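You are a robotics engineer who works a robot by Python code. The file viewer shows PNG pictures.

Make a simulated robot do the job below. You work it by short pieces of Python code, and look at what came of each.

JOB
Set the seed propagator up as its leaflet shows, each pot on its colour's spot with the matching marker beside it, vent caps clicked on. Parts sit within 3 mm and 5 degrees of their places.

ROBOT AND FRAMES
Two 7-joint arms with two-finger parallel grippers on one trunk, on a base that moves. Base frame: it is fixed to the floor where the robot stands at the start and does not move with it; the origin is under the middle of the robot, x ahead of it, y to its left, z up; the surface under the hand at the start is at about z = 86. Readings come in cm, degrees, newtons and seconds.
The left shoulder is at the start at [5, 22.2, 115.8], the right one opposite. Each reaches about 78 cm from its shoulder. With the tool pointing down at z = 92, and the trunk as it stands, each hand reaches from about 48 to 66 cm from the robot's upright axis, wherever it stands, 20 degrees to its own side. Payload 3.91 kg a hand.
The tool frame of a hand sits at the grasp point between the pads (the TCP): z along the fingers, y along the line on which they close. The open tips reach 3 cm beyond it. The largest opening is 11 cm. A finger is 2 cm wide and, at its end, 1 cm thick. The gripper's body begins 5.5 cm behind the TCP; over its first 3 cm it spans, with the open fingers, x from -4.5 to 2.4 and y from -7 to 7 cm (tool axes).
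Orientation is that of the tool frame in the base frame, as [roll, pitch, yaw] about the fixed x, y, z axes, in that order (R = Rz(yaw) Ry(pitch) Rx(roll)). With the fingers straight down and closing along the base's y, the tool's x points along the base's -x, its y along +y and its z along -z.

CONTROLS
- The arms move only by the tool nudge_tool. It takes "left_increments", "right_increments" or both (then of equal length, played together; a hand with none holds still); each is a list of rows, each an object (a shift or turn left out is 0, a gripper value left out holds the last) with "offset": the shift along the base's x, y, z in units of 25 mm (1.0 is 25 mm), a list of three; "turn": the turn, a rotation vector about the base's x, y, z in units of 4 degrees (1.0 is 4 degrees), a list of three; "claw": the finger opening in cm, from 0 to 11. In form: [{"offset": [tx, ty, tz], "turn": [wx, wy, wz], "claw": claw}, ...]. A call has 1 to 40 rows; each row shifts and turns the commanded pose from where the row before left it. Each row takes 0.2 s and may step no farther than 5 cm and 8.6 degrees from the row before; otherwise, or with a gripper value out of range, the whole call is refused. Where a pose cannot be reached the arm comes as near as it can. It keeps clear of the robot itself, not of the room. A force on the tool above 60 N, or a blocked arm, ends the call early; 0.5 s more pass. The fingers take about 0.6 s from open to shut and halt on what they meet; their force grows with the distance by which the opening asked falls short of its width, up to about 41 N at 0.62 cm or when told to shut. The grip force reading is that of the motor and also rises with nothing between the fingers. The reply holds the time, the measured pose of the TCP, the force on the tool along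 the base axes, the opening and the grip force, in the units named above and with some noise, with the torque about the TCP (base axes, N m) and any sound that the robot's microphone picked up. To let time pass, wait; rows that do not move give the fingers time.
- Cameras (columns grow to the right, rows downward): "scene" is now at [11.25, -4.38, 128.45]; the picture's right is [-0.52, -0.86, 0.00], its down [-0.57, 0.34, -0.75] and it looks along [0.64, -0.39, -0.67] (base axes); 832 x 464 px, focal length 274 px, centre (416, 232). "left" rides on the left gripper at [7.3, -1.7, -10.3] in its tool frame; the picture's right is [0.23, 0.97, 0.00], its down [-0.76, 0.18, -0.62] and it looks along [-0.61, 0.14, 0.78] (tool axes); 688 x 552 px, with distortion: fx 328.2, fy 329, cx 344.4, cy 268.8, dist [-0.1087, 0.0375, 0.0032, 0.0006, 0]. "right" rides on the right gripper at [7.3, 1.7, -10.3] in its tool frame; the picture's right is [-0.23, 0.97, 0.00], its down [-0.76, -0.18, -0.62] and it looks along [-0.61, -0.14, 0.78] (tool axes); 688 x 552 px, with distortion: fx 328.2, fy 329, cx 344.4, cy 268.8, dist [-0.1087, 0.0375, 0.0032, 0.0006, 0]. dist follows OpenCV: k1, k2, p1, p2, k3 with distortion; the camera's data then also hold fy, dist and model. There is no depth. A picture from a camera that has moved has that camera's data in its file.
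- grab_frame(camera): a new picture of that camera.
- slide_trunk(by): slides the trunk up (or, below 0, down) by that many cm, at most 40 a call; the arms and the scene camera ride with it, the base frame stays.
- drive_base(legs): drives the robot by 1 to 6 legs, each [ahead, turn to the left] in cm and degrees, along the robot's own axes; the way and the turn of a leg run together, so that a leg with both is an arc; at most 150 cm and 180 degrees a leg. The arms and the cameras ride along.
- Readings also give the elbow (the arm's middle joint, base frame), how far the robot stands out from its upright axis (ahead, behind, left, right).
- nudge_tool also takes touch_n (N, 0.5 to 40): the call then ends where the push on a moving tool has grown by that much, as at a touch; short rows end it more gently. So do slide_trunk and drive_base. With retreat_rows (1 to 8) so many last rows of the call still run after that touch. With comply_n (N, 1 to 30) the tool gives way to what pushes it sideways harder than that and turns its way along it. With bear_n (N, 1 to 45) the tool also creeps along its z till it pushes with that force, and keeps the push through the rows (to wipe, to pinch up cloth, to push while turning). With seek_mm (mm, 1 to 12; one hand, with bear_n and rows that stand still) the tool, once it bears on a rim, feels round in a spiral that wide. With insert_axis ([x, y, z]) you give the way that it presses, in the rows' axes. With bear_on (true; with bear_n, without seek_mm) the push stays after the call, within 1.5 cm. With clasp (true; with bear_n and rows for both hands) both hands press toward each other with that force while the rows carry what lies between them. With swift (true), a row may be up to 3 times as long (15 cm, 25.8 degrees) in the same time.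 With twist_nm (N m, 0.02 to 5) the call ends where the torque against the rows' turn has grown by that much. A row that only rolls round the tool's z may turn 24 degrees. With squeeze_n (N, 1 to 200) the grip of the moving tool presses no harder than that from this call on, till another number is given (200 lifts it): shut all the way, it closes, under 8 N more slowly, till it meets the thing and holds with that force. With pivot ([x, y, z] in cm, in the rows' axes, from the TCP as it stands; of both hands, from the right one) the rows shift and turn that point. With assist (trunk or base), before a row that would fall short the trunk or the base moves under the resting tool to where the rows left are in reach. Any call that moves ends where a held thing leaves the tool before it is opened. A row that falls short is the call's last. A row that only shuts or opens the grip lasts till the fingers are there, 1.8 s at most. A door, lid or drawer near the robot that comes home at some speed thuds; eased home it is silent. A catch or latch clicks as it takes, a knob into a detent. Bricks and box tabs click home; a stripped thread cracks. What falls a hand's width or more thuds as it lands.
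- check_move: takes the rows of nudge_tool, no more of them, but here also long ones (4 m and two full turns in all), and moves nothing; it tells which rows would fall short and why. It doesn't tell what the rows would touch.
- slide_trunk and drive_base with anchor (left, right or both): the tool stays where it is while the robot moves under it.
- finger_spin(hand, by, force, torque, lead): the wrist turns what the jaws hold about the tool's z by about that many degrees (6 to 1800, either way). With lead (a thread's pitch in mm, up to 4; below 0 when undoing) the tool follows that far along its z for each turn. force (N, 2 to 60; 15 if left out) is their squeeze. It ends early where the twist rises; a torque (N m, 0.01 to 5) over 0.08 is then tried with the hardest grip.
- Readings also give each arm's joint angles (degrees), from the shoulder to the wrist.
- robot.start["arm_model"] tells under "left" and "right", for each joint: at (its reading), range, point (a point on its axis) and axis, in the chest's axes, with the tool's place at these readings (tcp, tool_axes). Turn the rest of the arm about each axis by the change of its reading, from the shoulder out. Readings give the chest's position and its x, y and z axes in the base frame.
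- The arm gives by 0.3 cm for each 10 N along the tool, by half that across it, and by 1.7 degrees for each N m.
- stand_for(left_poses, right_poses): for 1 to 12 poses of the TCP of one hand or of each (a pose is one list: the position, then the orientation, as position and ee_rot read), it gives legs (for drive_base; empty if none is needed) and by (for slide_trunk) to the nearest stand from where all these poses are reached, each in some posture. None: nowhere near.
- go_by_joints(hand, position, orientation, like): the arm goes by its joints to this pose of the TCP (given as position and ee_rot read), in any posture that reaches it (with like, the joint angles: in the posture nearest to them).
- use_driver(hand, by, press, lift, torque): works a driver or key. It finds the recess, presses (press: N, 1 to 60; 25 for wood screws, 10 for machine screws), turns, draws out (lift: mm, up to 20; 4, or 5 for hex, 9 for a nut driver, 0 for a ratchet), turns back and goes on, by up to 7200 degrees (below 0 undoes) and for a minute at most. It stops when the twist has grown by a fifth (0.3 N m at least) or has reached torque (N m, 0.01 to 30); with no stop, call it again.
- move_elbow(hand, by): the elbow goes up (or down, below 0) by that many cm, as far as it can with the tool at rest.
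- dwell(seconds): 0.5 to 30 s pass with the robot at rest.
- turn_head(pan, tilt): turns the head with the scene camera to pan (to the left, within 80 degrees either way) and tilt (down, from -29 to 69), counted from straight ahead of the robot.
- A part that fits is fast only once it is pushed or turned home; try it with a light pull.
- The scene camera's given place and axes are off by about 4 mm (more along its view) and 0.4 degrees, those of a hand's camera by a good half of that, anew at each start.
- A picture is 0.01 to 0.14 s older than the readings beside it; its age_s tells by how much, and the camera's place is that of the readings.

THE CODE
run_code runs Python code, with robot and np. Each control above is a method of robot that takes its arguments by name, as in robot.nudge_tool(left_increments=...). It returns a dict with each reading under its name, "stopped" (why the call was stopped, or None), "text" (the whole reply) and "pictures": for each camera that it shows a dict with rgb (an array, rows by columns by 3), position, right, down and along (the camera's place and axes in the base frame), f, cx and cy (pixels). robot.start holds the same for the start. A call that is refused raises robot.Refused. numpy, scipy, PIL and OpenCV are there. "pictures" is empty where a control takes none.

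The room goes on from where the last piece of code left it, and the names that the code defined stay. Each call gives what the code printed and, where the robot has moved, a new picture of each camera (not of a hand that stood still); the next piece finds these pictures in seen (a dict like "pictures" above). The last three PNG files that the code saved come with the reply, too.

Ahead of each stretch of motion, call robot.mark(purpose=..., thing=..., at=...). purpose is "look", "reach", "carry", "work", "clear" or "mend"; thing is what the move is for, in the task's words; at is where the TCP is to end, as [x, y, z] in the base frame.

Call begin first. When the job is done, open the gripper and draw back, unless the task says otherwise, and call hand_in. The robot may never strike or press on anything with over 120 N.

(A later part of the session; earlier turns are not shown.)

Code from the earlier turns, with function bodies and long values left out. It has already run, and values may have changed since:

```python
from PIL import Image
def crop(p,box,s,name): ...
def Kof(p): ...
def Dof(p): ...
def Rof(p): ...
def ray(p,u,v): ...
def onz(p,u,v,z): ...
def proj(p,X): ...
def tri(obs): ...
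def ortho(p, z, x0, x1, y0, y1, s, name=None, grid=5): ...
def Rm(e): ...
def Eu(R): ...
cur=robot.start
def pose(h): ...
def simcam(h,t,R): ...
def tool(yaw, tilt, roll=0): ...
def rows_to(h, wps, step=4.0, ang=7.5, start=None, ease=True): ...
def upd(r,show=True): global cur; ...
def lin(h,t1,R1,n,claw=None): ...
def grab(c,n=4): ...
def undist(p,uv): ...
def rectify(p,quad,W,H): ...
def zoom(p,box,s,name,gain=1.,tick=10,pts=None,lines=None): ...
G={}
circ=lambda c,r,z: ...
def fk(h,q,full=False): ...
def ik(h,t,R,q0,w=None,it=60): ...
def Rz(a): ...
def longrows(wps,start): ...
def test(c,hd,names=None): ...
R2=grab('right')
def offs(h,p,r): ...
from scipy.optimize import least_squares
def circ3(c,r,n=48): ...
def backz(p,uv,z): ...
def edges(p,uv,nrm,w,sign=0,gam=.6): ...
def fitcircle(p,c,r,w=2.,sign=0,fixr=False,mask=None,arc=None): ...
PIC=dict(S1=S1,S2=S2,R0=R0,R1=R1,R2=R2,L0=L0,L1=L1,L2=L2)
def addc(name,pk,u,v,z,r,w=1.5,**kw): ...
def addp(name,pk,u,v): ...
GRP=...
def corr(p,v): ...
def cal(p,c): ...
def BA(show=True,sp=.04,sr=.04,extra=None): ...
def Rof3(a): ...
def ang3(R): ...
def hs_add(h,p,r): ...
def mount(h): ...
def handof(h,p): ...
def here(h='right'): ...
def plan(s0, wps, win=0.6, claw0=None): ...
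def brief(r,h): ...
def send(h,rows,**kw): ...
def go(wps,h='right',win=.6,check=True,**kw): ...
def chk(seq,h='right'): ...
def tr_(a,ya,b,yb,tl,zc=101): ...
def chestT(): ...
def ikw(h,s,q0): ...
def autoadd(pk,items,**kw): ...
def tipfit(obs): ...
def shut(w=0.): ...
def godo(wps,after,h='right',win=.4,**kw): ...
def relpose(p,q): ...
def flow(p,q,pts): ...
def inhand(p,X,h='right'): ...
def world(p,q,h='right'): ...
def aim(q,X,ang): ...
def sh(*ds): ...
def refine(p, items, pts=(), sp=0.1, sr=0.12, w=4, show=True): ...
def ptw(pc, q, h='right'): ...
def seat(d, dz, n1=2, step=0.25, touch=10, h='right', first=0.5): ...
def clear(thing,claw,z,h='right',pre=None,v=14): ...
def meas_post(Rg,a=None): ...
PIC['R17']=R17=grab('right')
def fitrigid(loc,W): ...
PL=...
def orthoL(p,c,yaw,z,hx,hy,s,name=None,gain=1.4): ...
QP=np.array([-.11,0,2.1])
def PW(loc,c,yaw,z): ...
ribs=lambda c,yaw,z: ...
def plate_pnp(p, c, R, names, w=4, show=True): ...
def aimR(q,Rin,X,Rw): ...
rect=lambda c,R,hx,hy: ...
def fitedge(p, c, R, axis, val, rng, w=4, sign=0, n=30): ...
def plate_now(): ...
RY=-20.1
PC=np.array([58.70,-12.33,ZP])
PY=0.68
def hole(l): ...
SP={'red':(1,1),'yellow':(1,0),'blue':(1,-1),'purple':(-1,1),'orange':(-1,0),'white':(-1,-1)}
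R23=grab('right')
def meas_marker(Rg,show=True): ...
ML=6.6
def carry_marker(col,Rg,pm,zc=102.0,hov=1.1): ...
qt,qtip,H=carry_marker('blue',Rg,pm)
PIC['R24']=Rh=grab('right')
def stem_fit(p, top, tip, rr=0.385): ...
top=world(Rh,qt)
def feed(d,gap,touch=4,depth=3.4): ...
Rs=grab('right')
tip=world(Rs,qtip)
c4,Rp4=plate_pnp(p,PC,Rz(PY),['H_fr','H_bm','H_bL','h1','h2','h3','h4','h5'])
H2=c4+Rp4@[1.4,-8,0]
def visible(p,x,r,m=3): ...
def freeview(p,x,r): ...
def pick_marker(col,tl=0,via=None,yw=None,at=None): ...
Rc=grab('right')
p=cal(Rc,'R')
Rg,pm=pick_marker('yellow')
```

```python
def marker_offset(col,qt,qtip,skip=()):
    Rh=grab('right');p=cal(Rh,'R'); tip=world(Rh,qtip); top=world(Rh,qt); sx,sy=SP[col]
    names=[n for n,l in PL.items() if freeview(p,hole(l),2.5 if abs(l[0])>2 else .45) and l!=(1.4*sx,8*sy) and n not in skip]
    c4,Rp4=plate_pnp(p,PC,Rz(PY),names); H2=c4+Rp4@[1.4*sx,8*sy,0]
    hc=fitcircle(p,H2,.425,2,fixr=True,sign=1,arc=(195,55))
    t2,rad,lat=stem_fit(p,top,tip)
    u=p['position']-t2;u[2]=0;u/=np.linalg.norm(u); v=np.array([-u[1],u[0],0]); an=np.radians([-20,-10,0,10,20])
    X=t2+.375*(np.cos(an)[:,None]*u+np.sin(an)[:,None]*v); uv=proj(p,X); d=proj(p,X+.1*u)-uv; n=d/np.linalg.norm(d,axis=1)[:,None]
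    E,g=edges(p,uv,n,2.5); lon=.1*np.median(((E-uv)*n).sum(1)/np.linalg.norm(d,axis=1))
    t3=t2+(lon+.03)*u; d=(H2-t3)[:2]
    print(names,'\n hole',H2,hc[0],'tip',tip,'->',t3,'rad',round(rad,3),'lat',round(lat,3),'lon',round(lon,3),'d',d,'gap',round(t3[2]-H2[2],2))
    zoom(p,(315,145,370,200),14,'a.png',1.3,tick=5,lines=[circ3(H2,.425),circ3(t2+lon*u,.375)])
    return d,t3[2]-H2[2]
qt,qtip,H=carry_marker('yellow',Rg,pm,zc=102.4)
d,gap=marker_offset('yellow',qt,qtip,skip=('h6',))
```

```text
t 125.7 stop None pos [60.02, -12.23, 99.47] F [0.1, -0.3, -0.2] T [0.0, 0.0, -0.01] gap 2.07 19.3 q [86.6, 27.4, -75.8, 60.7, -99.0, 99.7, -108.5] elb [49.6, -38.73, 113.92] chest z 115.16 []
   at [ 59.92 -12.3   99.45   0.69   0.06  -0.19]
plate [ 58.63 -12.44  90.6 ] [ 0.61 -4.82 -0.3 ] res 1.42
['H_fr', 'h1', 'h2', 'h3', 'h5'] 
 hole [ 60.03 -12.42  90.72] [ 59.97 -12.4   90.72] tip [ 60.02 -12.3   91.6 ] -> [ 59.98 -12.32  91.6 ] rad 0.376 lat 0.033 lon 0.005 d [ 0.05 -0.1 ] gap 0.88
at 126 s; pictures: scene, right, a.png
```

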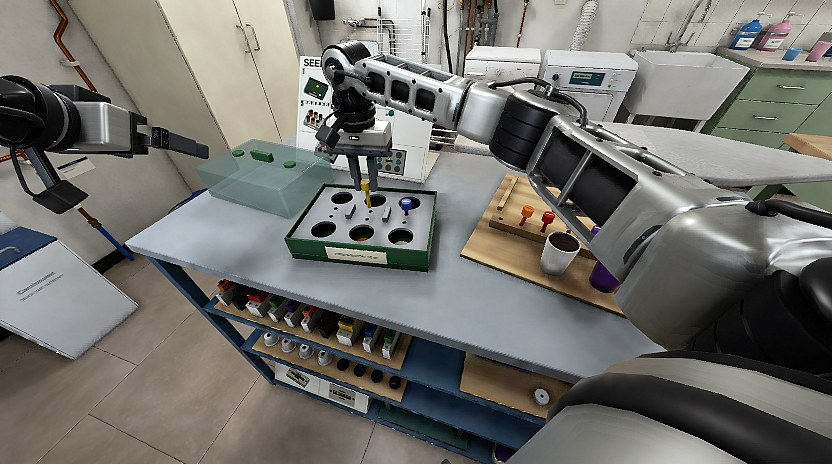

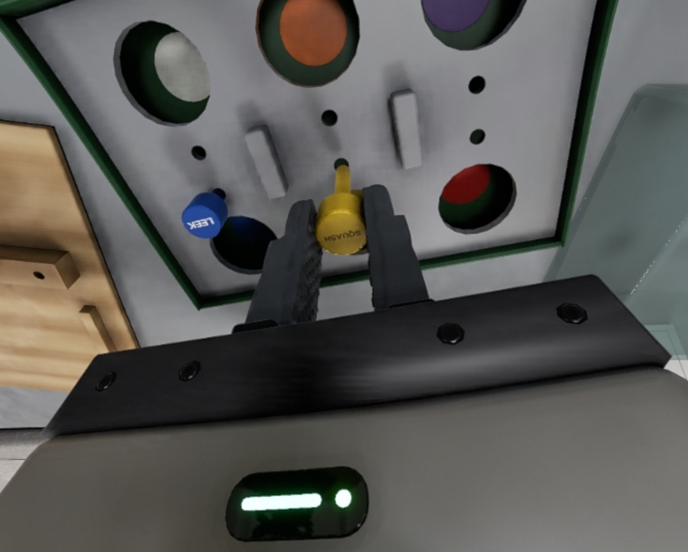

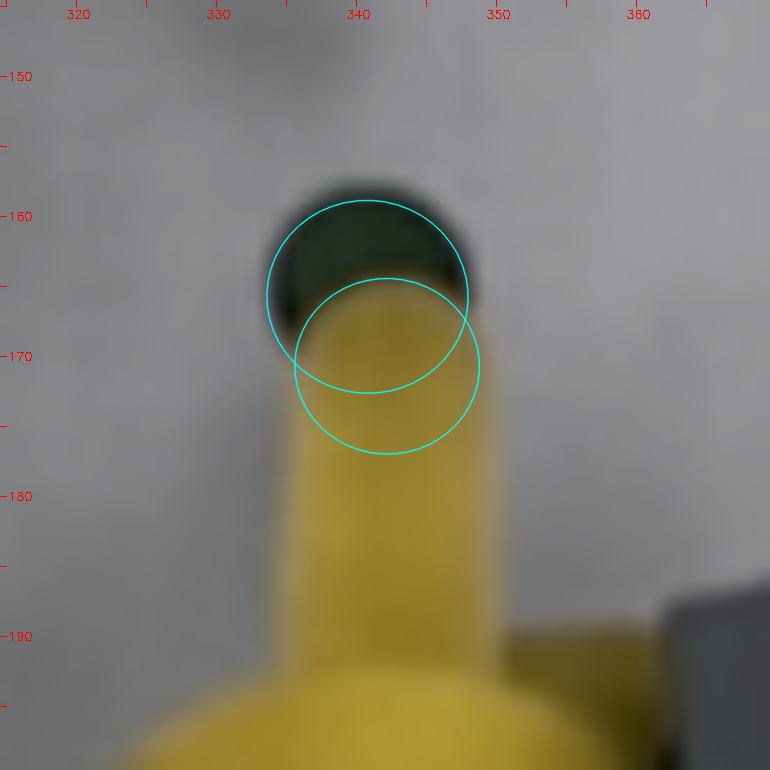

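```python
def plate4(p,items,w=3.5):
    X=[];U=[]
    for l,r_,kw in items:
        cc,rr,m,k=fitcircle(p,hole(l),r_,w,**kw); X.append(np.r_[l,0]);U.append(proj(p,cc)[0])
    X=np.array(X);U=np.array(U)
    f=lambda v:np.r_[((proj(p,PC+v[:3]+X@Rz(PY+v[3]).T)-U)/.25).ravel(),v[:3]/.12,v[3]/.25]
    s=least_squares(f,np.zeros(4),loss='soft_l1',f_scale=1.5); print('plate shift',s.x,'res',np.abs(s.fun[:-4]*.25).max().round(2),len(X))
    return PC+s.x[:3],Rz(PY+s.x[3])
DONE=['blue']
def marker_offset(col,qt,qtip):
    Rh=grab('right');p=cal(Rh,'R'); tip=world(Rh,qtip); top=world(Rh,qt); sx,sy=SP[col]
    items=[((1.4*a,8*b),.425,dict(sign=1)) for c_,(a,b) in SP.items() if c_ not in DONE+[col] and freeview(p,hole((1.4*a,8*b)),.45)]
    items+=[((1.4*sx,8*sy),.425,dict(sign=1,fixr=True,arc=(195,55)))]
    if len(items)<4: items+=[((-5.6,8*b),2.5,dict(sign=1)) for b in (-1,0,1) if freeview(p,hole((-5.6,8*b)),2.5)]
    c4,Rp4=plate4(p,items); H2=c4+Rp4@[1.4*sx,8*sy,0]
    hc=fitcircle(p,H2,.425,2,fixr=True,sign=1,arc=(195,55))[0]
    t2,rad,lat=stem_fit(p,top,tip)
    u=p['position']-t2;u[2]=0;u/=np.linalg.norm(u); v=np.array([-u[1],u[0],0]); an=np.radians([-20,-10,0,10,20])
    X=t2+.375*(np.cos(an)[:,None]*u+np.sin(an)[:,None]*v); uv=proj(p,X); d=proj(p,X+.1*u)-uv; n=d/np.linalg.norm(d,axis=1)[:,None]
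    E,g=edges(p,uv,n,2.5); lon=.1*np.median(((E-uv)*n).sum(1)/np.linalg.norm(d,axis=1))
    t3=t2+(lon+.03)*u; d=((H2+hc)/2-t3)[:2]
    print(' hole',H2,hc,'tip',tip,'->',t3,'rad',round(rad,3),'lat',round(lat,3),'lon',round(lon,3),'d',d,'gap',round(t3[2]-H2[2],2))
    zoom(p,(315,145,370,200),10,'a.png',1.3,tick=5,lines=[circ3(H2,.425),circ3(t2+lon*u,.375)])
    return d,t3[2]-H2[2]
d,gap=marker_offset('yellow',qt,qtip)
assert np.linalg.norm(d)<.3
robot.mark(purpose='carry',thing='yellow marker into its hole',at=[60.0,-12.4,95.3])
r=feed(d,gap); print('tip',world(grab('right',1),qtip))
```

```text
plate shift [-0.07 -0.11  0.03  0.07] res 0.32 5
 hole [ 60.03 -12.42  90.6 ] [ 60.01 -12.41  90.6 ] tip [ 60.02 -12.3   91.6 ] -> [ 59.98 -12.32  91.6 ] rad 0.379 lat 0.033 lon 0.007 d [ 0.05 -0.1 ] gap 1.0
t 128.6 stop None pos [60.15, -12.34, 95.37] F [0.0, 1.0, 1.0] T [0.02, -0.06, 0.0] gap 2.07 19.3 q [82.6, 27.8, -77.1, 61.2, -100.5, 95.2, -108.4] elb [48.83, -38.96, 111.95] chest z 115.17 []
   at [ 59.93 -12.39  95.31   0.67   0.05  -0.2 ]
tip [ 60.03 -12.38  87.46]
at 129 s; pictures: scene, right, a.png
```

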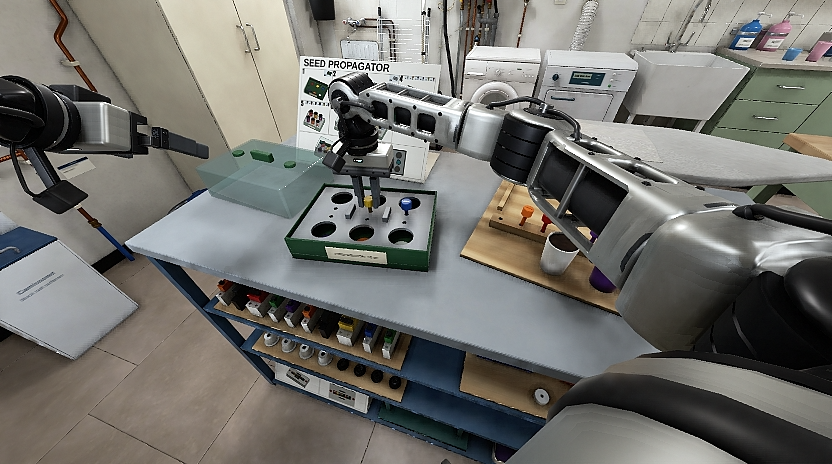

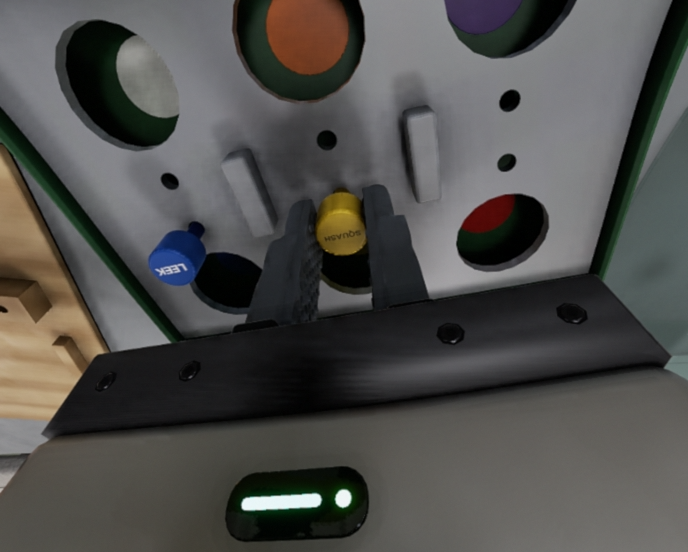

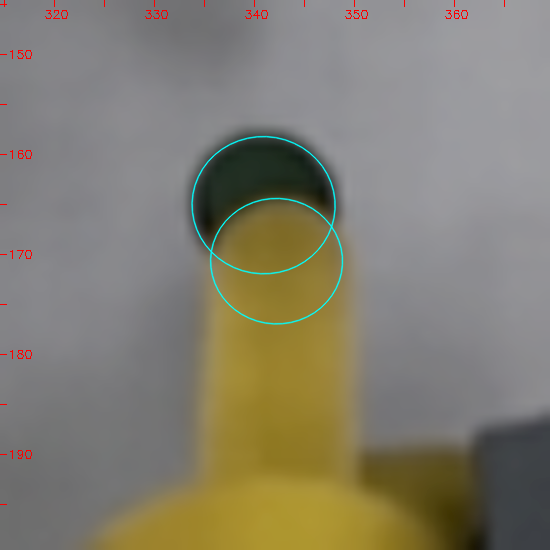

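```python
DONE.append('yellow')
r=clear('yellow marker',3.2,100)
m=G['m_red']; w=aim(QP,[m[0],m[1],92.3],(RY,12)); H=hole((1.4,8))
print(chk([(w[0],w[1],100.8,RY,12),w,(w[0],w[1],103.4,RY,12),(H[0]-.5,H[1],103,.7,12),(H[0]-.5,H[1],95,.7,12)]))
Rg,pm=pick_marker('red',12)
```

```text
t 130.2 stop None pos [59.83, -12.23, 99.92] F [-0.7, 0.8, -0.2] T [-0.01, 0.02, -0.01] gap 3.18 0.0 q [87.1, 27.4, -75.9, 60.9, -98.7, 100.0, -108.2] elb [49.36, -38.62, 114.11] chest z 115.16 []
   at [ 59.95 -12.23  99.94   0.69   0.21  -0.07]
every row is in reach
t 133.5 stop None pos [60.5, -49.57, 94.2] F [-0.3, 0.3, -0.1] T [-0.02, -0.01, 0.03] gap 3.18 0.0 q [70.9, 96.4, -78.1, 111.4, -102.1, 80.0, -102.9] elb [39.33, -70.83, 116.51] chest z 115.52 []
   at [ 60.58 -49.48  94.21 -19.96  11.6   -0.08]
t 134.3 stop None pos [60.52, -49.52, 94.2] F [-0.1, 1.8, 0.6] T [0.06, -0.04, 0.01] gap 2.1 15.6 q [70.9, 96.6, -78.2, 111.7, -102.4, 79.5, -102.6] elb [38.9, -70.55, 116.56] chest z 115.51 []
   at [ 60.6  -49.47  94.06 -20.05  12.08   0.21]
head [ 61.02 -49.64  93.15] [ 61.01 -49.58  91.7 ] 0.07 0.08 15 15
at 134 s; pictures: scene, right, a.png
```

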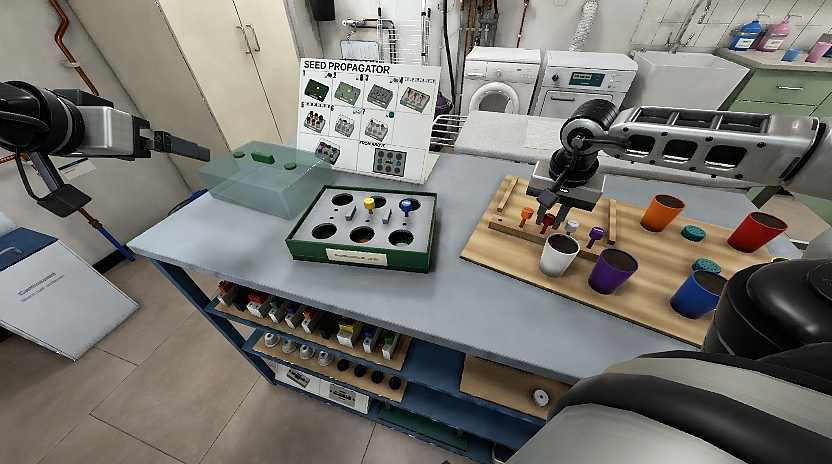

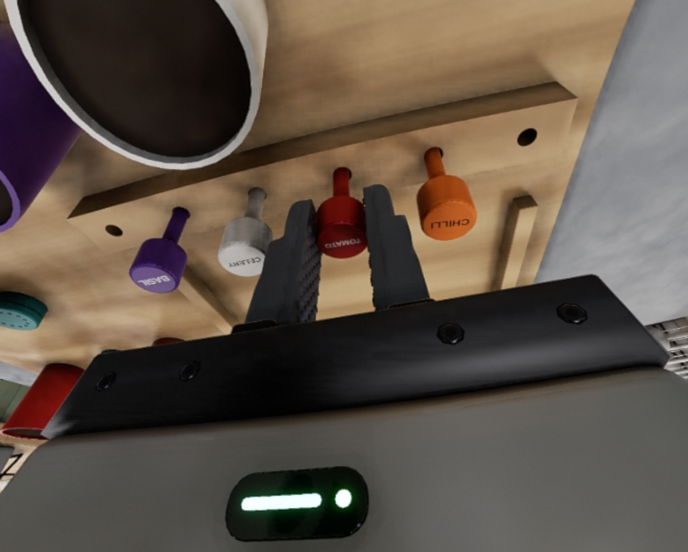

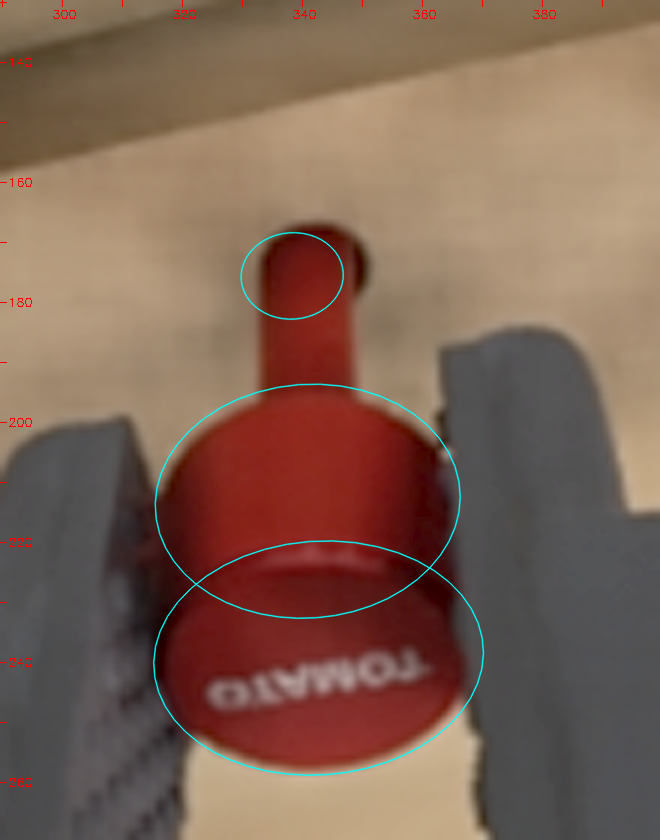

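```python
qt,qtip,H=carry_marker('red',Rg,pm,zc=102.3)
d,gap=marker_offset('red',qt,qtip)
```

```text
t 138.6 stop None pos [59.47, -4.42, 99.45] F [0.4, 0.7, 0.5] T [-0.01, 0.02, -0.01] gap 2.08 20.0 q [86.7, 12.5, -77.0, 48.5, -112.0, 93.8, -106.6] elb [46.2, -31.69, 114.63] chest z 116.06 []
   at [59.52 -4.41 99.32  0.56 11.84 -0.08]
plate shift [ 0.1  -0.06  0.01  0.06] res 0.26 4
 hole [60.1  -4.38 90.58] [60.08 -4.37 90.58] tip [59.93 -4.43 91.86] -> [59.97 -4.3  91.86] rad 0.387 lat -0.131 lon -0.045 d [ 0.12 -0.07] gap 1.28
at 139 s; pictures: scene, right, a.png
```

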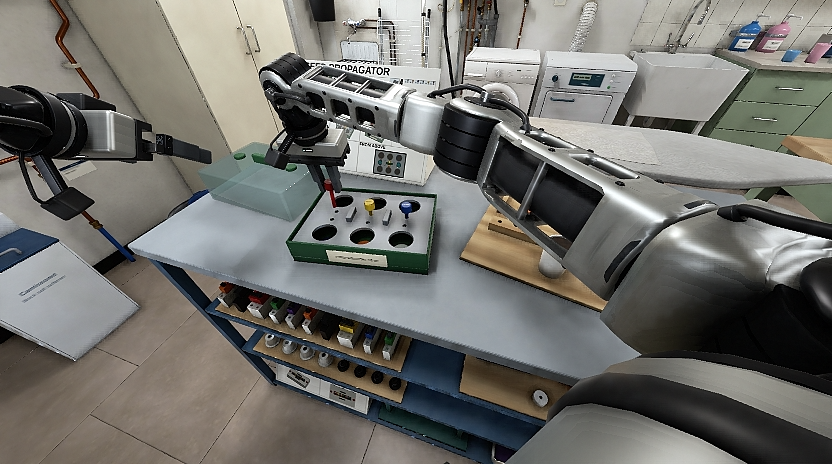

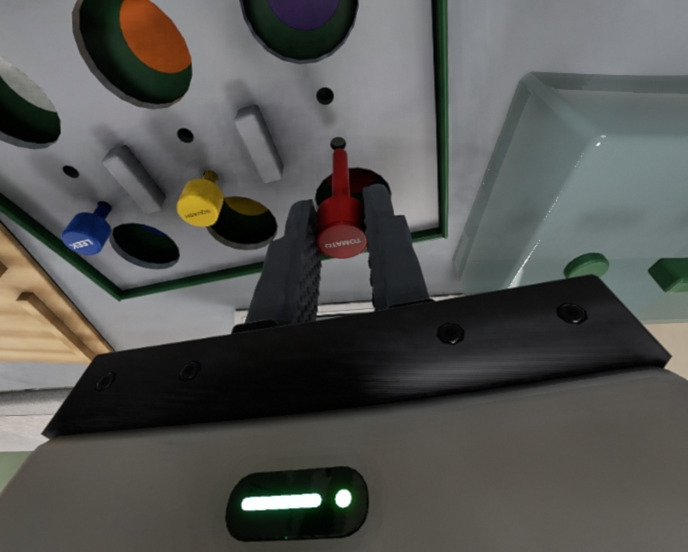

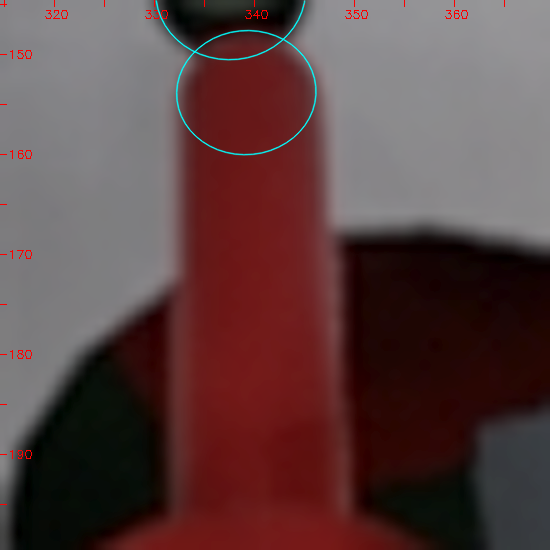

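```python
robot.mark(purpose='carry',thing='red marker into its hole',at=[59.6,-4.5,95.0])
r=feed((.11,-.07),gap); print('tip',world(grab('right',1),qtip))
```

```text
t 141.9 stop stopped in row 13 (right hand): the force on the tool changed by as much as was asked; the commanded pose now lies on the row's line, as far along as the tool got pos [59.68, -4.53, 94.99] F [0.0, -0.5, 0.3] T [0.03, -0.02, 0.03] gap 2.07 20.1 q [82.7, 12.6, -78.6, 48.0, -113.1, 89.2, -106.2] elb [46.39, -31.46, 112.44] chest z 116.05 ["stopped in row 13 (right hand): the force on the tool changed by as much as was asked; the commanded pose now lies on the row's line, as far along as the tool got"]
   at [59.51 -4.48 94.94  0.53 11.71  0.04]
tip [59.9  -4.48 87.49]
at 142 s; pictures: scene, right
```

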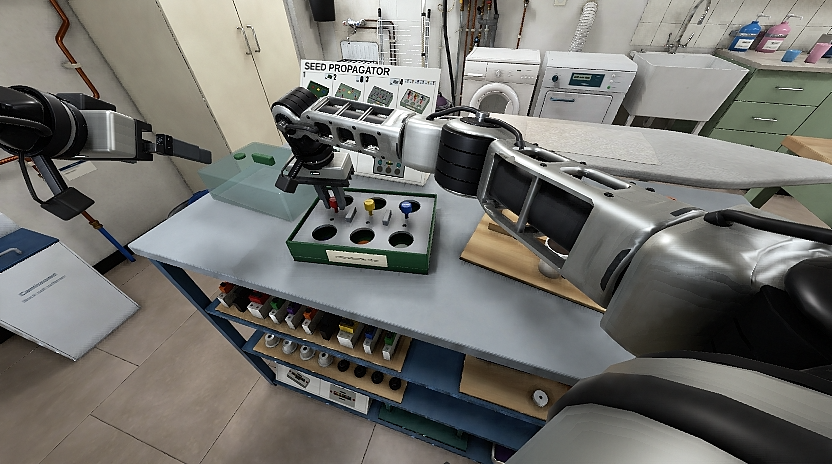

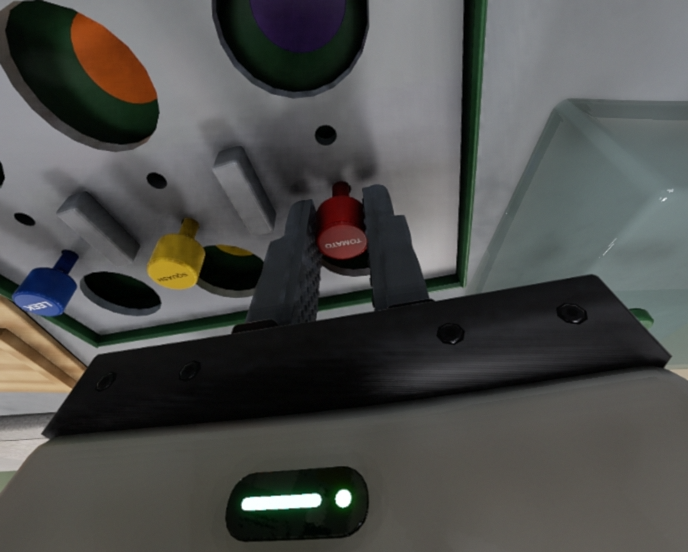

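```python
DONE.append('red')
r=clear('red marker',3.2,100)
PIC['R25']=grab('right')
Rg,pm=pick_marker('purple',8)
qt,qtip,H=carry_marker('purple',Rg,pm,zc=102.4)
Rh=grab('right');p=cal(Rh,'R')
def marker_offset(col,qt,qtip):
    Rh=grab('right');p=cal(Rh,'R'); tip=world(Rh,qtip); top=world(Rh,qt); sx,sy=SP[col]
    items=[((1.4*a,8*b),.425,dict(sign=1)) for c_,(a,b) in SP.items() if c_ not in DONE+[col] and freeview(p,hole((1.4*a,8*b)),.45)]
    items+=[((1.4*sx,8*sy),.425,dict(sign=1,fixr=True,arc=(195,55)))]
    if len(items)<4: items+=[((-5.6,8*b),2.51,dict(fixr=True,arc=(180,70))) for b in (-1,0,1) if freeview(p,hole((-5.6,8*b)),2.5)]
    c4,Rp4=plate4(p,items); H2=c4+Rp4@[1.4*sx,8*sy,0]
    hc=fitcircle(p,H2,.425,2,fixr=True,sign=1,arc=(195,55))[0]
    t2,rad,lat=stem_fit(p,top,tip)
    u=p['position']-t2;u[2]=0;u/=np.linalg.norm(u); v=np.array([-u[1],u[0],0]); an=np.radians([-20,-10,0,10,20])
    X=t2+.375*(np.cos(an)[:,None]*u+np.sin(an)[:,None]*v); uv=proj(p,X); d=proj(p,X+.1*u)-uv; n=d/np.linalg.norm(d,axis=1)[:,None]
    E,g=edges(p,uv,n,2.5); lon=.1*np.median(((E-uv)*n).sum(1)/np.linalg.norm(d,axis=1))
    t3=t2+(lon+.035)*u; d=((H2+hc)/2-t3)[:2]
    print(' hole',H2,hc,'tip',tip,'->',t3,'rad',round(rad,3),'lat',round(lat,3),'lon',round(lon,3),'d',d,'gap',round(t3[2]-H2[2],2))
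    u0,v0=proj(p,t3)[0].astype(int)
    zoom(p,(u0-28,v0-25,u0+28,v0+30),10,'a.png',1.3,tick=5,lines=[circ3(H2,.425),circ3(t2+lon*u,.375)])
    return d,t3[2]-H2[2]
d,gap=marker_offset('purple',qt,qtip)
```

```text
t 143.6 stop None pos [59.79, -4.55, 100.15] F [0.1, -0.1, 1.0] T [0.0, 0.01, 0.0] gap 3.2 0.1 q [87.7, 12.8, -77.4, 48.2, -111.1, 94.1, -107.1] elb [46.41, -31.54, 114.96] chest z 116.05 []
   at [ 59.75  -4.53 100.1    0.53  11.75   0.01]
t 147.9 stop None pos [57.34, -57.86, 94.34] F [-0.1, -0.7, -0.3] T [-0.01, 0.0, -0.03] gap 3.2 0.2 q [71.9, 111.5, -83.5, 113.2, -95.4, 74.0, -116.4] elb [32.72, -74.16, 119.41] chest z 116.14 []
   at [ 57.45 -57.87  94.39 -19.9    8.19   0.1 ]
t 148.6 stop None pos [57.34, -57.86, 94.33] F [-0.6, -0.2, -1.4] T [0.03, 0.02, -0.01] gap 2.1 13.5 q [71.9, 111.5, -83.5, 113.1, -95.4, 74.0, -116.4] elb [32.72, -74.16, 119.41] chest z 116.14 []
   at [ 57.45 -57.87  94.37 -19.89   8.19   0.11]
head [ 58.04 -58.11  93.15] [ 58.01 -58.06  91.7 ] 0.05 0.2 15 15
t 153.4 stop None pos [56.56, -4.27, 99.52] F [-0.5, -0.2, -0.6] T [0.0, -0.03, 0.02] gap 2.07 19.9 q [87.5, 13.6, -78.3, 53.4, -106.5, 95.6, -102.6] elb [46.62, -32.07, 114.67] chest z 115.78 []
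   at [56.63 -4.34 99.45  0.68  7.97  0.06]
plate shift [ 0.02 -0.12  0.14  0.13] res 0.24 6
 hole [57.21 -4.47 90.71] [57.21 -4.47 90.71] tip [57.21 -4.35 91.68] -> [57.22 -4.27 91.68] rad 0.35 lat -0.076 lon -0.028 d [-0.01 -0.2 ] gap 0.97
at 153 s; pictures: scene, right, a.png
```

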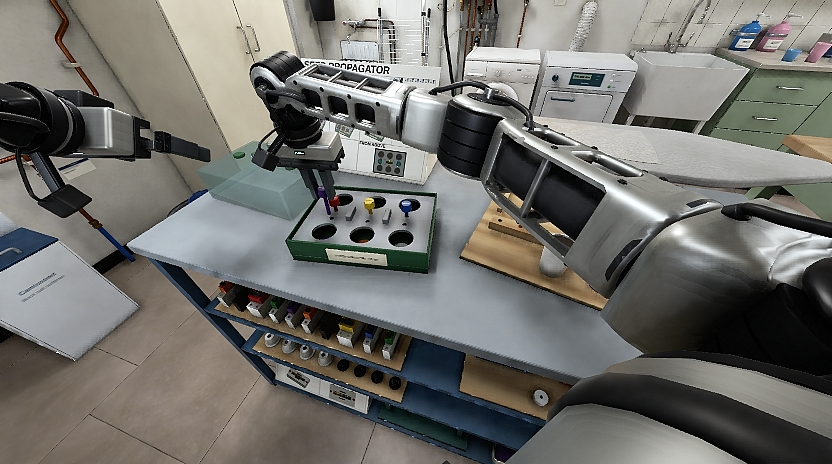

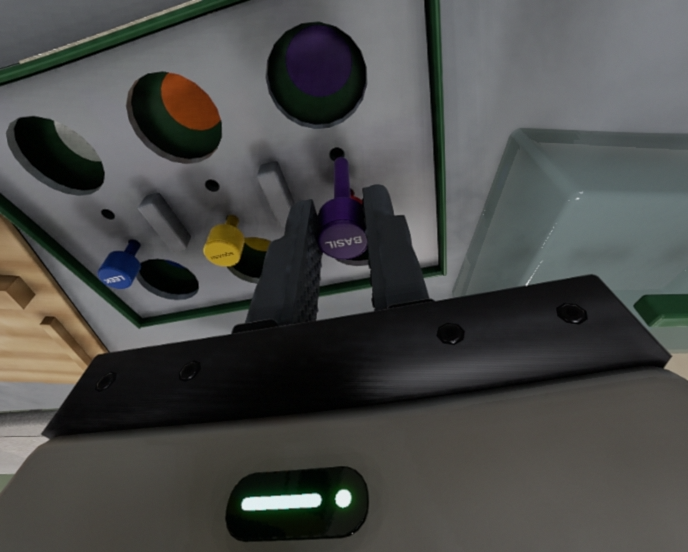

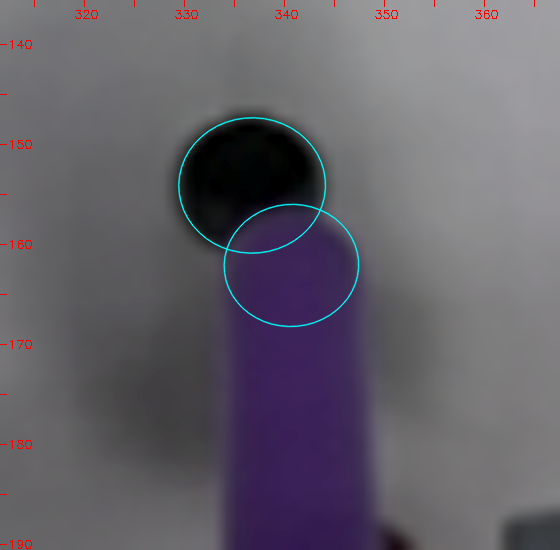

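```python
robot.mark(purpose='carry',thing='purple marker into its hole',at=[56.6,-4.5,95.2])
r=feed(d,gap); print('tip',world(grab('right',1),qtip))
```

```text
t 156.3 stop None pos [56.65, -4.59, 95.15] F [0.7, 0.5, 0.2] T [0.05, 0.01, -0.01] gap 2.07 19.1 q [83.4, 14.4, -79.8, 54.3, -108.0, 91.5, -101.8] elb [46.61, -32.58, 112.98] chest z 115.78 []
   at [56.65 -4.66 95.13  0.66  8.    0.13]
tip [57.24 -4.65 87.36]
at 156 s; pictures: scene, right
```

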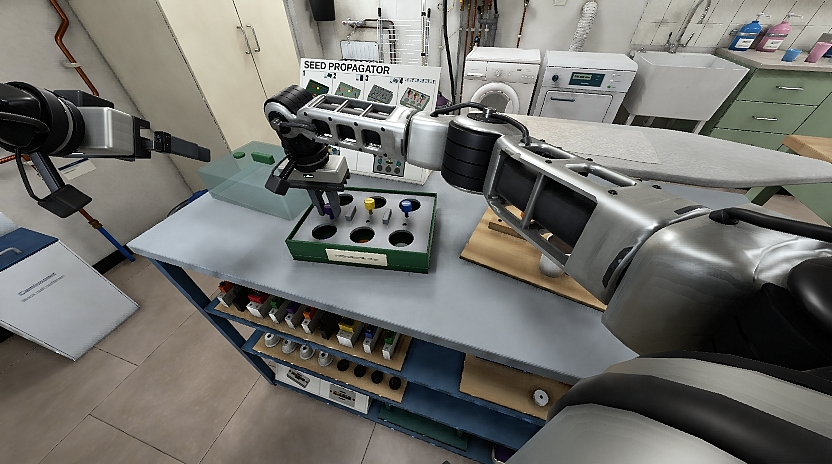

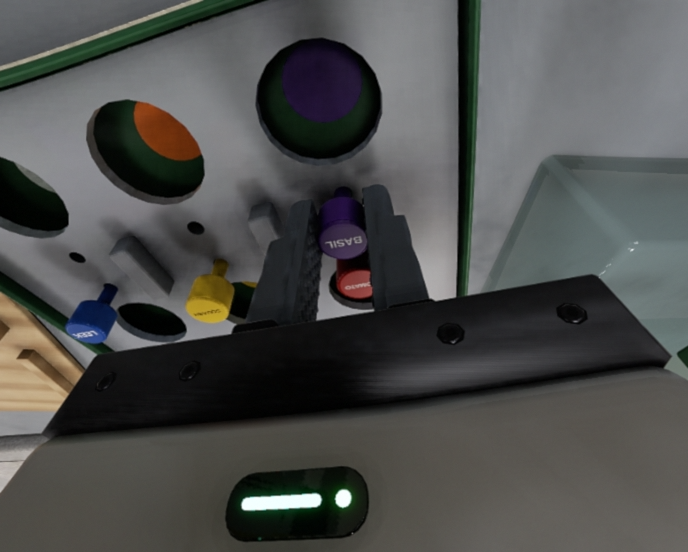

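```python
DONE.append('purple')
r=clear('purple marker',3.2,100)
p=cal(R23,'R'); co=fitcircle(p,G['m_orange']+[0,-.3,0],1.08,3,fixr=True,arc=(-50,80)); cr=fitcircle(p,G['m_red'],1.08,3,fixr=True,arc=(-60,80)); print(co,G['m_orange'],cr,G['m_red'])
im=[orthoL(p,G[n],RY,93.2,2,2,110) for n in ('m_blue','m_orange','m_red','m_white')]
Image.fromarray(np.hstack(im)).save('a.png')
```

```text
t 157.9 stop None pos [56.7, -4.37, 99.93] F [0.8, 0.6, 0.2] T [-0.03, -0.01, -0.02] gap 3.18 0.0 q [88.2, 13.9, -78.5, 53.5, -105.9, 96.0, -102.7] elb [46.41, -32.02, 115.38] chest z 115.77 []
   at [56.78 -4.5  99.95  0.85  7.9   0.1 ]
(array([ 62.52, -45.64,  93.21]), 1.08, 0.1260514041439499, 26) [ 62.59 -45.29  93.21] (array([ 61.06, -49.46,  93.21]), 1.08, 0.053131374897179284, 27) [ 61.09 -49.55  93.21]
at 158 s; pictures: scene, right, a.png
```

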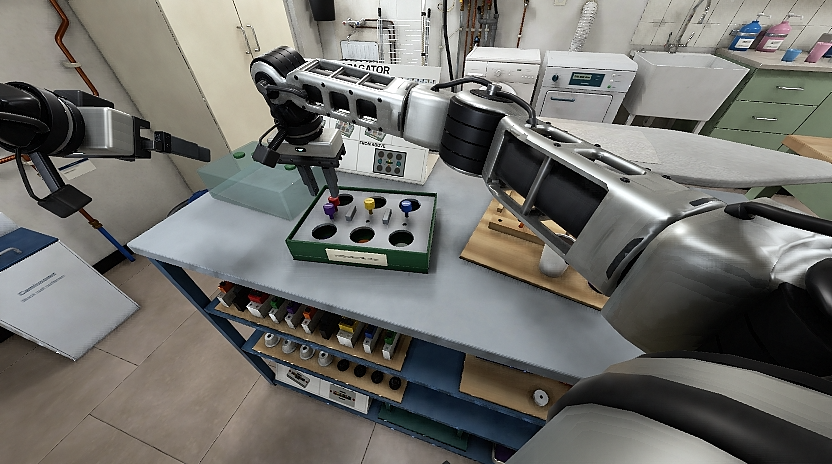

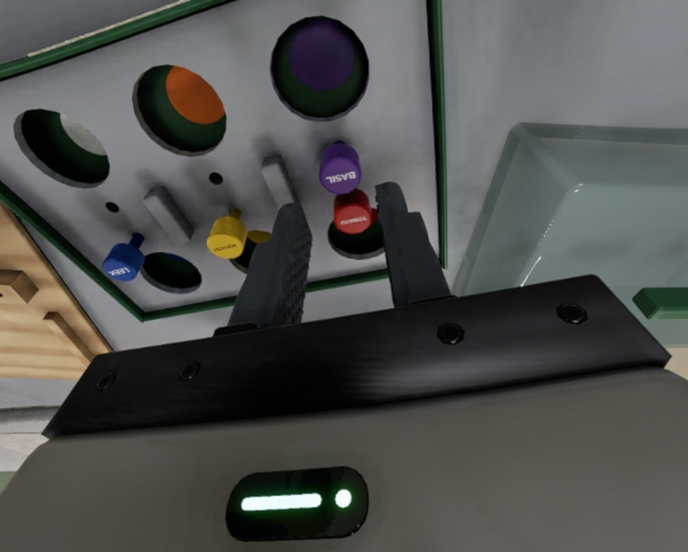

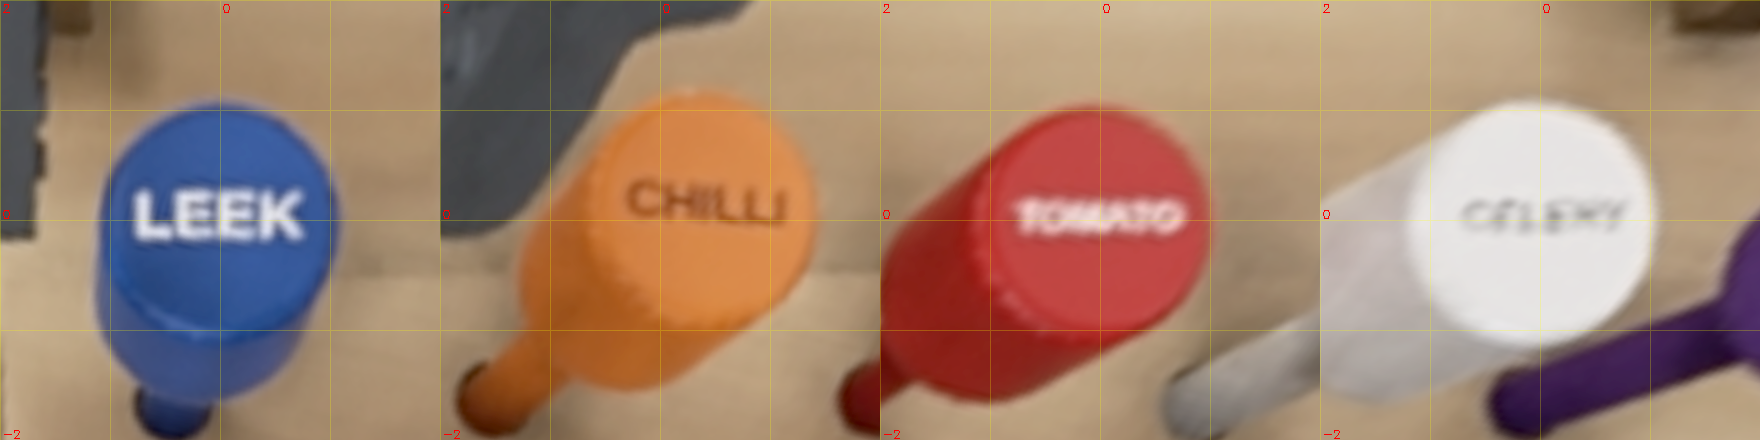

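```python
def pick_marker(col,tl=0,yw=None,at=None,op=3.2):
    assert cur['right_finger_gap']<op+.2
    yw=RY if yw is None else yw
    m=G['m_'+col] if at is None else at; w=aim(QP,[m[0],m[1],92.3],(yw,tl))
    robot.mark(purpose='reach',thing=col+' marker',at=list(w[:3]))
    wp=[((w[0],w[1],100.8,yw,tl),22,op),((w[0],w[1],97.5,yw,tl),10,op),(w,7,op)]
    r=go(wp,win=.5)
    assert abs(r['right_contact_force'][2])<3
    r=send('right',shut(),squeeze_n=22)
    assert 1.8<r['right_finger_gap']<2.35
    Rg=grab('right'); return Rg,meas_marker(Rg)
def carry_marker(col,Rg,pm,zc=102.4,hov=1.1,dyaw=0):
    s=here(); qt=inhand(Rg,[pm[0],pm[1],93.2]); qtip=inhand(Rg,[pm[0],pm[1],93.2-ML])
    sx,sy=SP[col]; H=hole((1.4*sx,8*sy)); ang=(s[3]+PY-RY+dyaw,s[4],s[5]); w=aim(qtip,H+[0,0,hov],ang)
    robot.mark(purpose='carry',thing=col+' marker to its hole',at=list(w[:3]))
    r=go([((s[0],s[1],s[2]+3,*s[3:]),7),((s[0],s[1],zc+1,*s[3:]),14),((w[0],w[1],zc+.6,*ang),22),(w,9)],win=.5)
    return qt,qtip,H
Rg,pm=pick_marker('orange',0,at=G['m_orange']+[0,-.06,0],op=3.7)
Image.open('a.png').save('b.png')
qt,qtip,H=carry_marker('orange',Rg,pm,dyaw=2)
d,gap=marker_offset('orange',qt,qtip)
```

```text
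t 161.5 stop None pos [62.3, -45.33, 94.36] F [-0.3, -0.2, 0.2] T [0.03, 0.0, -0.02] gap 3.69 0.1 q [70.6, 85.0, -73.5, 97.5, -92.1, 87.5, -107.6] elb [43.15, -66.85, 114.87] chest z 115.78 []
   at [ 62.29 -45.27  94.39 -19.91   0.05  -0.12]
t 162.5 stop None pos [62.31, -45.32, 94.36] F [0.0, 0.1, 0.2] T [-0.03, 0.01, 0.0] gap 2.1 15.4 q [70.5, 85.0, -73.5, 97.5, -92.2, 87.5, -107.6] elb [43.15, -66.85, 114.87] chest z 115.78 []
   at [ 62.29 -45.27  94.39 -19.92   0.06  -0.12]
head [ 62.54 -45.42  93.15] [ 62.54 -45.37  91.7 ] 0.12 0.32 15 15
t 166.2 stop None pos [57.1, -12.26, 99.4] F [0.2, -0.2, 0.5] T [-0.04, 0.02, 0.01] gap 2.09 20.1 q [83.6, 29.4, -73.7, 69.5, -99.9, 100.2, -104.2] elb [49.55, -39.57, 113.5] chest z 116.04 []
   at [ 57.22 -12.29  99.35   2.8   -0.02   0.05]
plate shift [ 0.05 -0.07 -0.07  0.17] res 0.64 4
 hole [ 57.35 -12.42  90.5 ] [ 57.34 -12.42  90.5 ] tip [ 57.49 -12.29  91.56] -> [ 57.45 -12.23  91.56] rad 0.41 lat -0.054 lon 0.012 d [-0.11 -0.2 ] gap 1.05
at 166 s; pictures: scene, right, b.png, a.png
```

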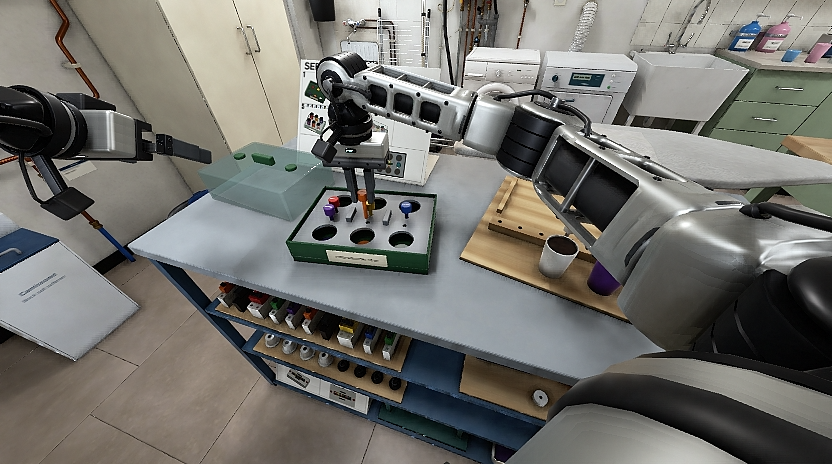

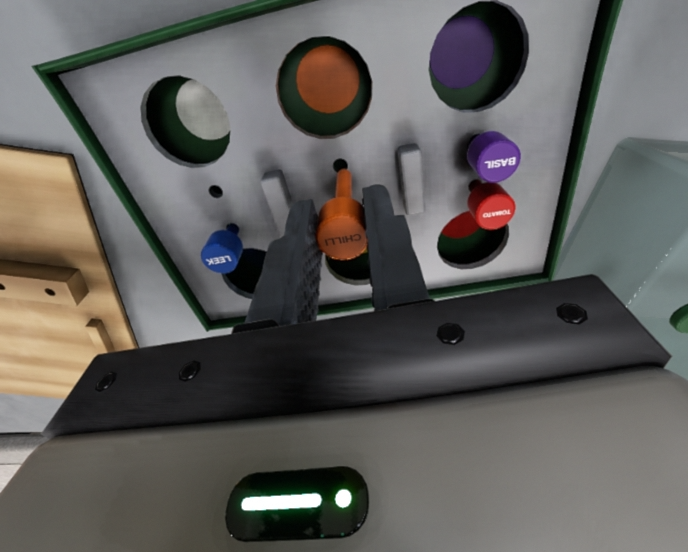

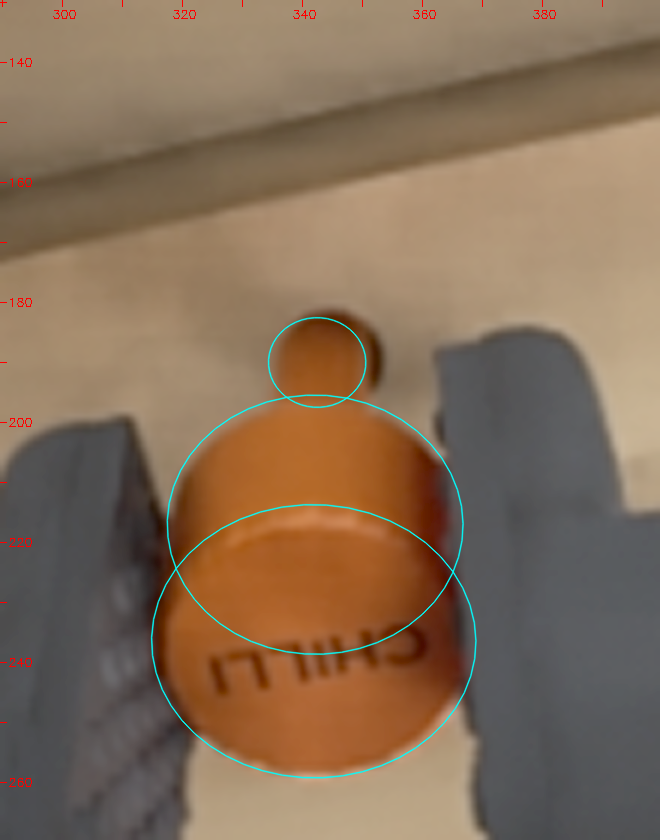

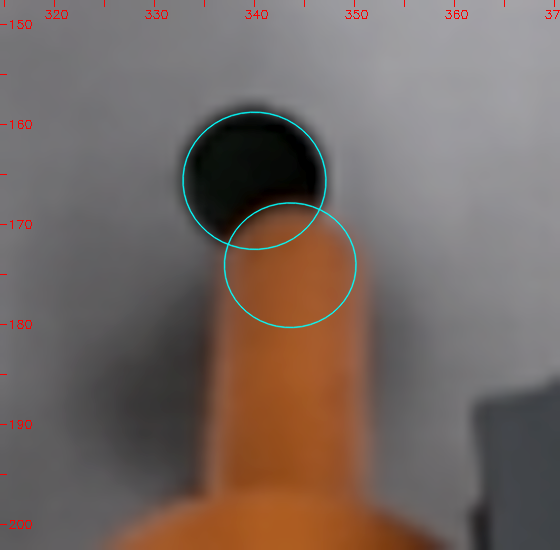

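```python
robot.mark(purpose='carry',thing='orange marker into its hole',at=[57.1,-12.5,95.2])
r=feed(d,gap); tp=world(grab('right',1),qtip); print('tip',tp)
assert tp[2]<87.7
DONE.append('orange')
r=clear('orange marker',3.2,100)
Rg,pm=pick_marker('white',0)
qt,qtip,H=carry_marker('white',Rg,pm)
d,gap=marker_offset('white',qt,qtip)
```

```text
t 169.2 stop None pos [56.87, -12.53, 95.14] F [1.8, 0.8, 2.0] T [0.03, -0.14, 0.01] gap 2.09 20.3 q [79.4, 30.3, -75.2, 71.3, -101.9, 95.7, -103.5] elb [49.55, -40.12, 111.66] chest z 116.05 []
   at [ 56.93 -12.48  95.13   2.64   0.22   0.14]
tip [ 57.23 -12.47  87.34]
t 170.7 stop None pos [56.81, -12.61, 100.07] F [0.0, 0.3, 0.9] T [0.01, 0.0, 0.02] gap 3.17 0.1 q [84.1, 30.2, -73.6, 71.4, -99.5, 100.8, -103.1] elb [49.83, -40.31, 113.86] chest z 116.04 []
   at [ 56.99 -12.6  100.03   2.64   0.36   0.03]
t 174.3 stop None pos [59.31, -53.76, 94.39] F [-0.5, -0.3, -0.3] T [-0.01, 0.01, -0.01] gap 3.17 0.1 q [65.6, 101.2, -75.0, 104.1, -87.6, 80.5, -116.7] elb [37.38, -71.92, 118.3] chest z 116.04 []
   at [ 59.34 -53.77  94.27 -19.9   -0.27  -0.32]
t 175.3 stop None pos [59.32, -53.75, 94.38] F [0.6, 0.1, -1.0] T [0.01, 0.01, 0.0] gap 2.12 19.4 q [65.6, 101.2, -75.0, 104.1, -87.6, 80.5, -116.7] elb [37.38, -71.92, 118.3] chest z 116.04 []
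   at [ 59.34 -53.76  94.26 -19.89  -0.26  -0.29]
head [ 59.63 -53.88  93.15] [ 59.57 -53.86  91.7 ] 0.2 0.21 15 15
t 179.0 stop None pos [57.12, -20.44, 99.34] F [-0.1, -0.1, -0.1] T [0.04, -0.03, 0.0] gap 2.09 19.1 q [82.0, 45.5, -73.9, 87.3, -96.2, 100.1, -100.0] elb [50.58, -48.14, 113.54] chest z 116.07 []
   at [ 57.07 -20.42  99.29   0.53  -0.02  -0.07]
plate shift [-0.07 -0.09 -0.02  0.03] res 0.04 2
 hole [ 57.33 -20.44  90.55] [ 57.32 -20.44  90.55] tip [ 57.39 -20.41  91.63] -> [ 57.29 -20.26  91.63] rad 0.419 lat -0.122 lon 0.094 d [ 0.04 -0.18] gap 1.07
at 179 s; pictures: scene, right, a.png
```

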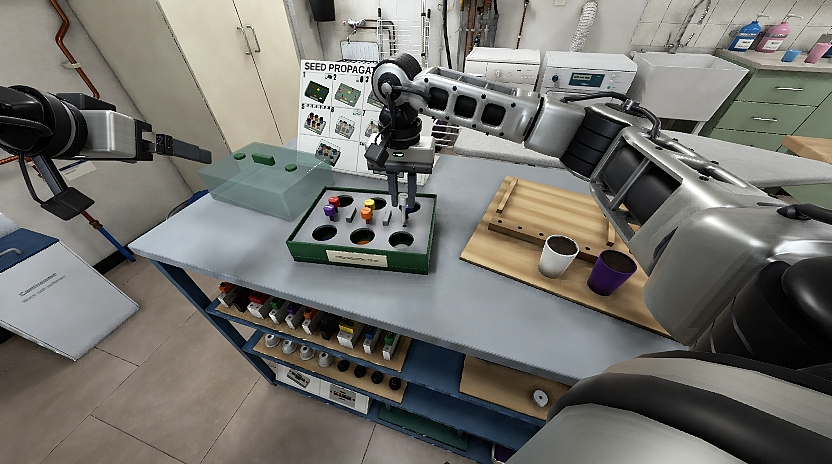

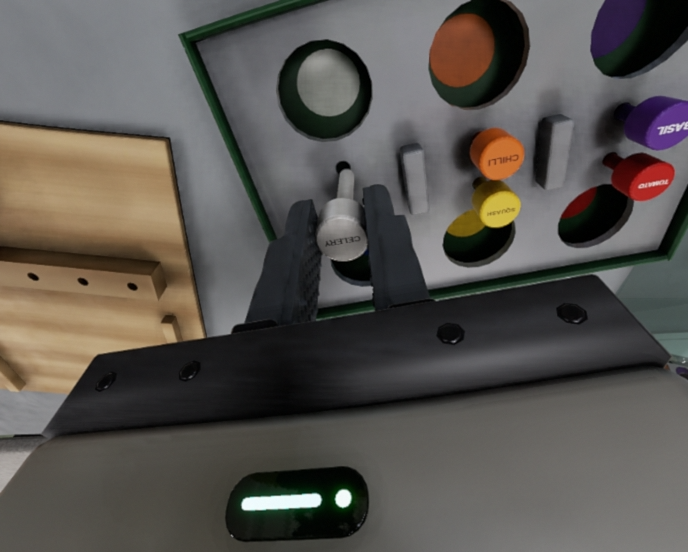

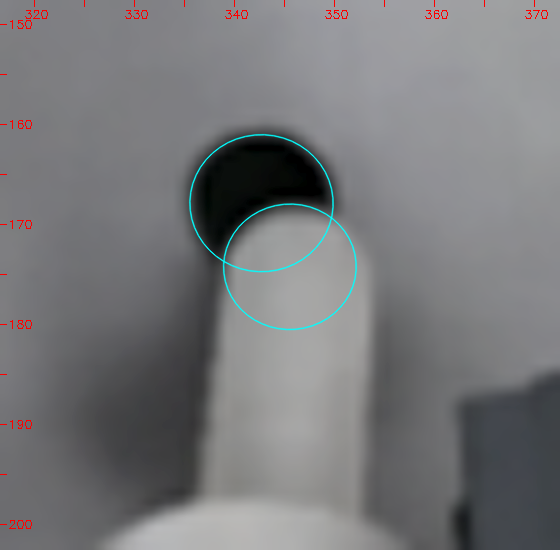

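```python
robot.mark(purpose='carry',thing='white marker into its hole',at=[57.1,-20.6,95.1])
r=feed((0.01,-.18),gap-.05); tp=world(grab('right',1),qtip); print('tip',tp)
assert tp[2]<87.8
DONE.append('white')
r=clear('white marker',3.2,101)
PIC['R26']=R26=grab('right');p=cal(R26,'R')
zoom(p,(160,0,688,320),2.6,'a.png',1.3,20,lines=[circ3(hole((1.4*a,8*b))+[0,0,3.45],1.1) for a,b in SP.values()])
p17=cal(R17,'R'); p2=cal(R2,'R')
for n in GRP['pots']: print(n,G[n])
zoom(cal(R23,'R'),(0,0,200,200),5,'b.png',1.3,lines=[circ3(G['white'],2.7),circ3([G['white'][0],G['white'][1],86.6],2.1)])
```

```text
t 181.0 stop stopped in row 8 (right hand): the force on the tool changed by as much as was asked; the commanded pose now lies on the row's line, as far along as the tool got pos [57.15, -20.4, 98.05] F [0.4, -0.4, -0.1] T [0.0, 0.02, -0.01] gap 2.07 20.5 q [80.7, 45.6, -74.4, 87.4, -97.0, 98.7, -100.1] elb [50.49, -48.13, 112.91] chest z 116.07 ["stopped in row 8 (right hand): the force on the tool changed by as much as was asked; the commanded pose now lies on the row's line, as far along as the tool got"]
   at [ 57.17 -20.43  98.05   0.57  -0.06  -0.2 ]
tip [ 57.48 -20.43  90.39]
Traceback (most recent call last):
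  File "code81", line 4, in <module>
    assert tp[2]<87.8
           ^^^^^^^^^^
AssertionError
at 181 s; pictures: scene, right
```

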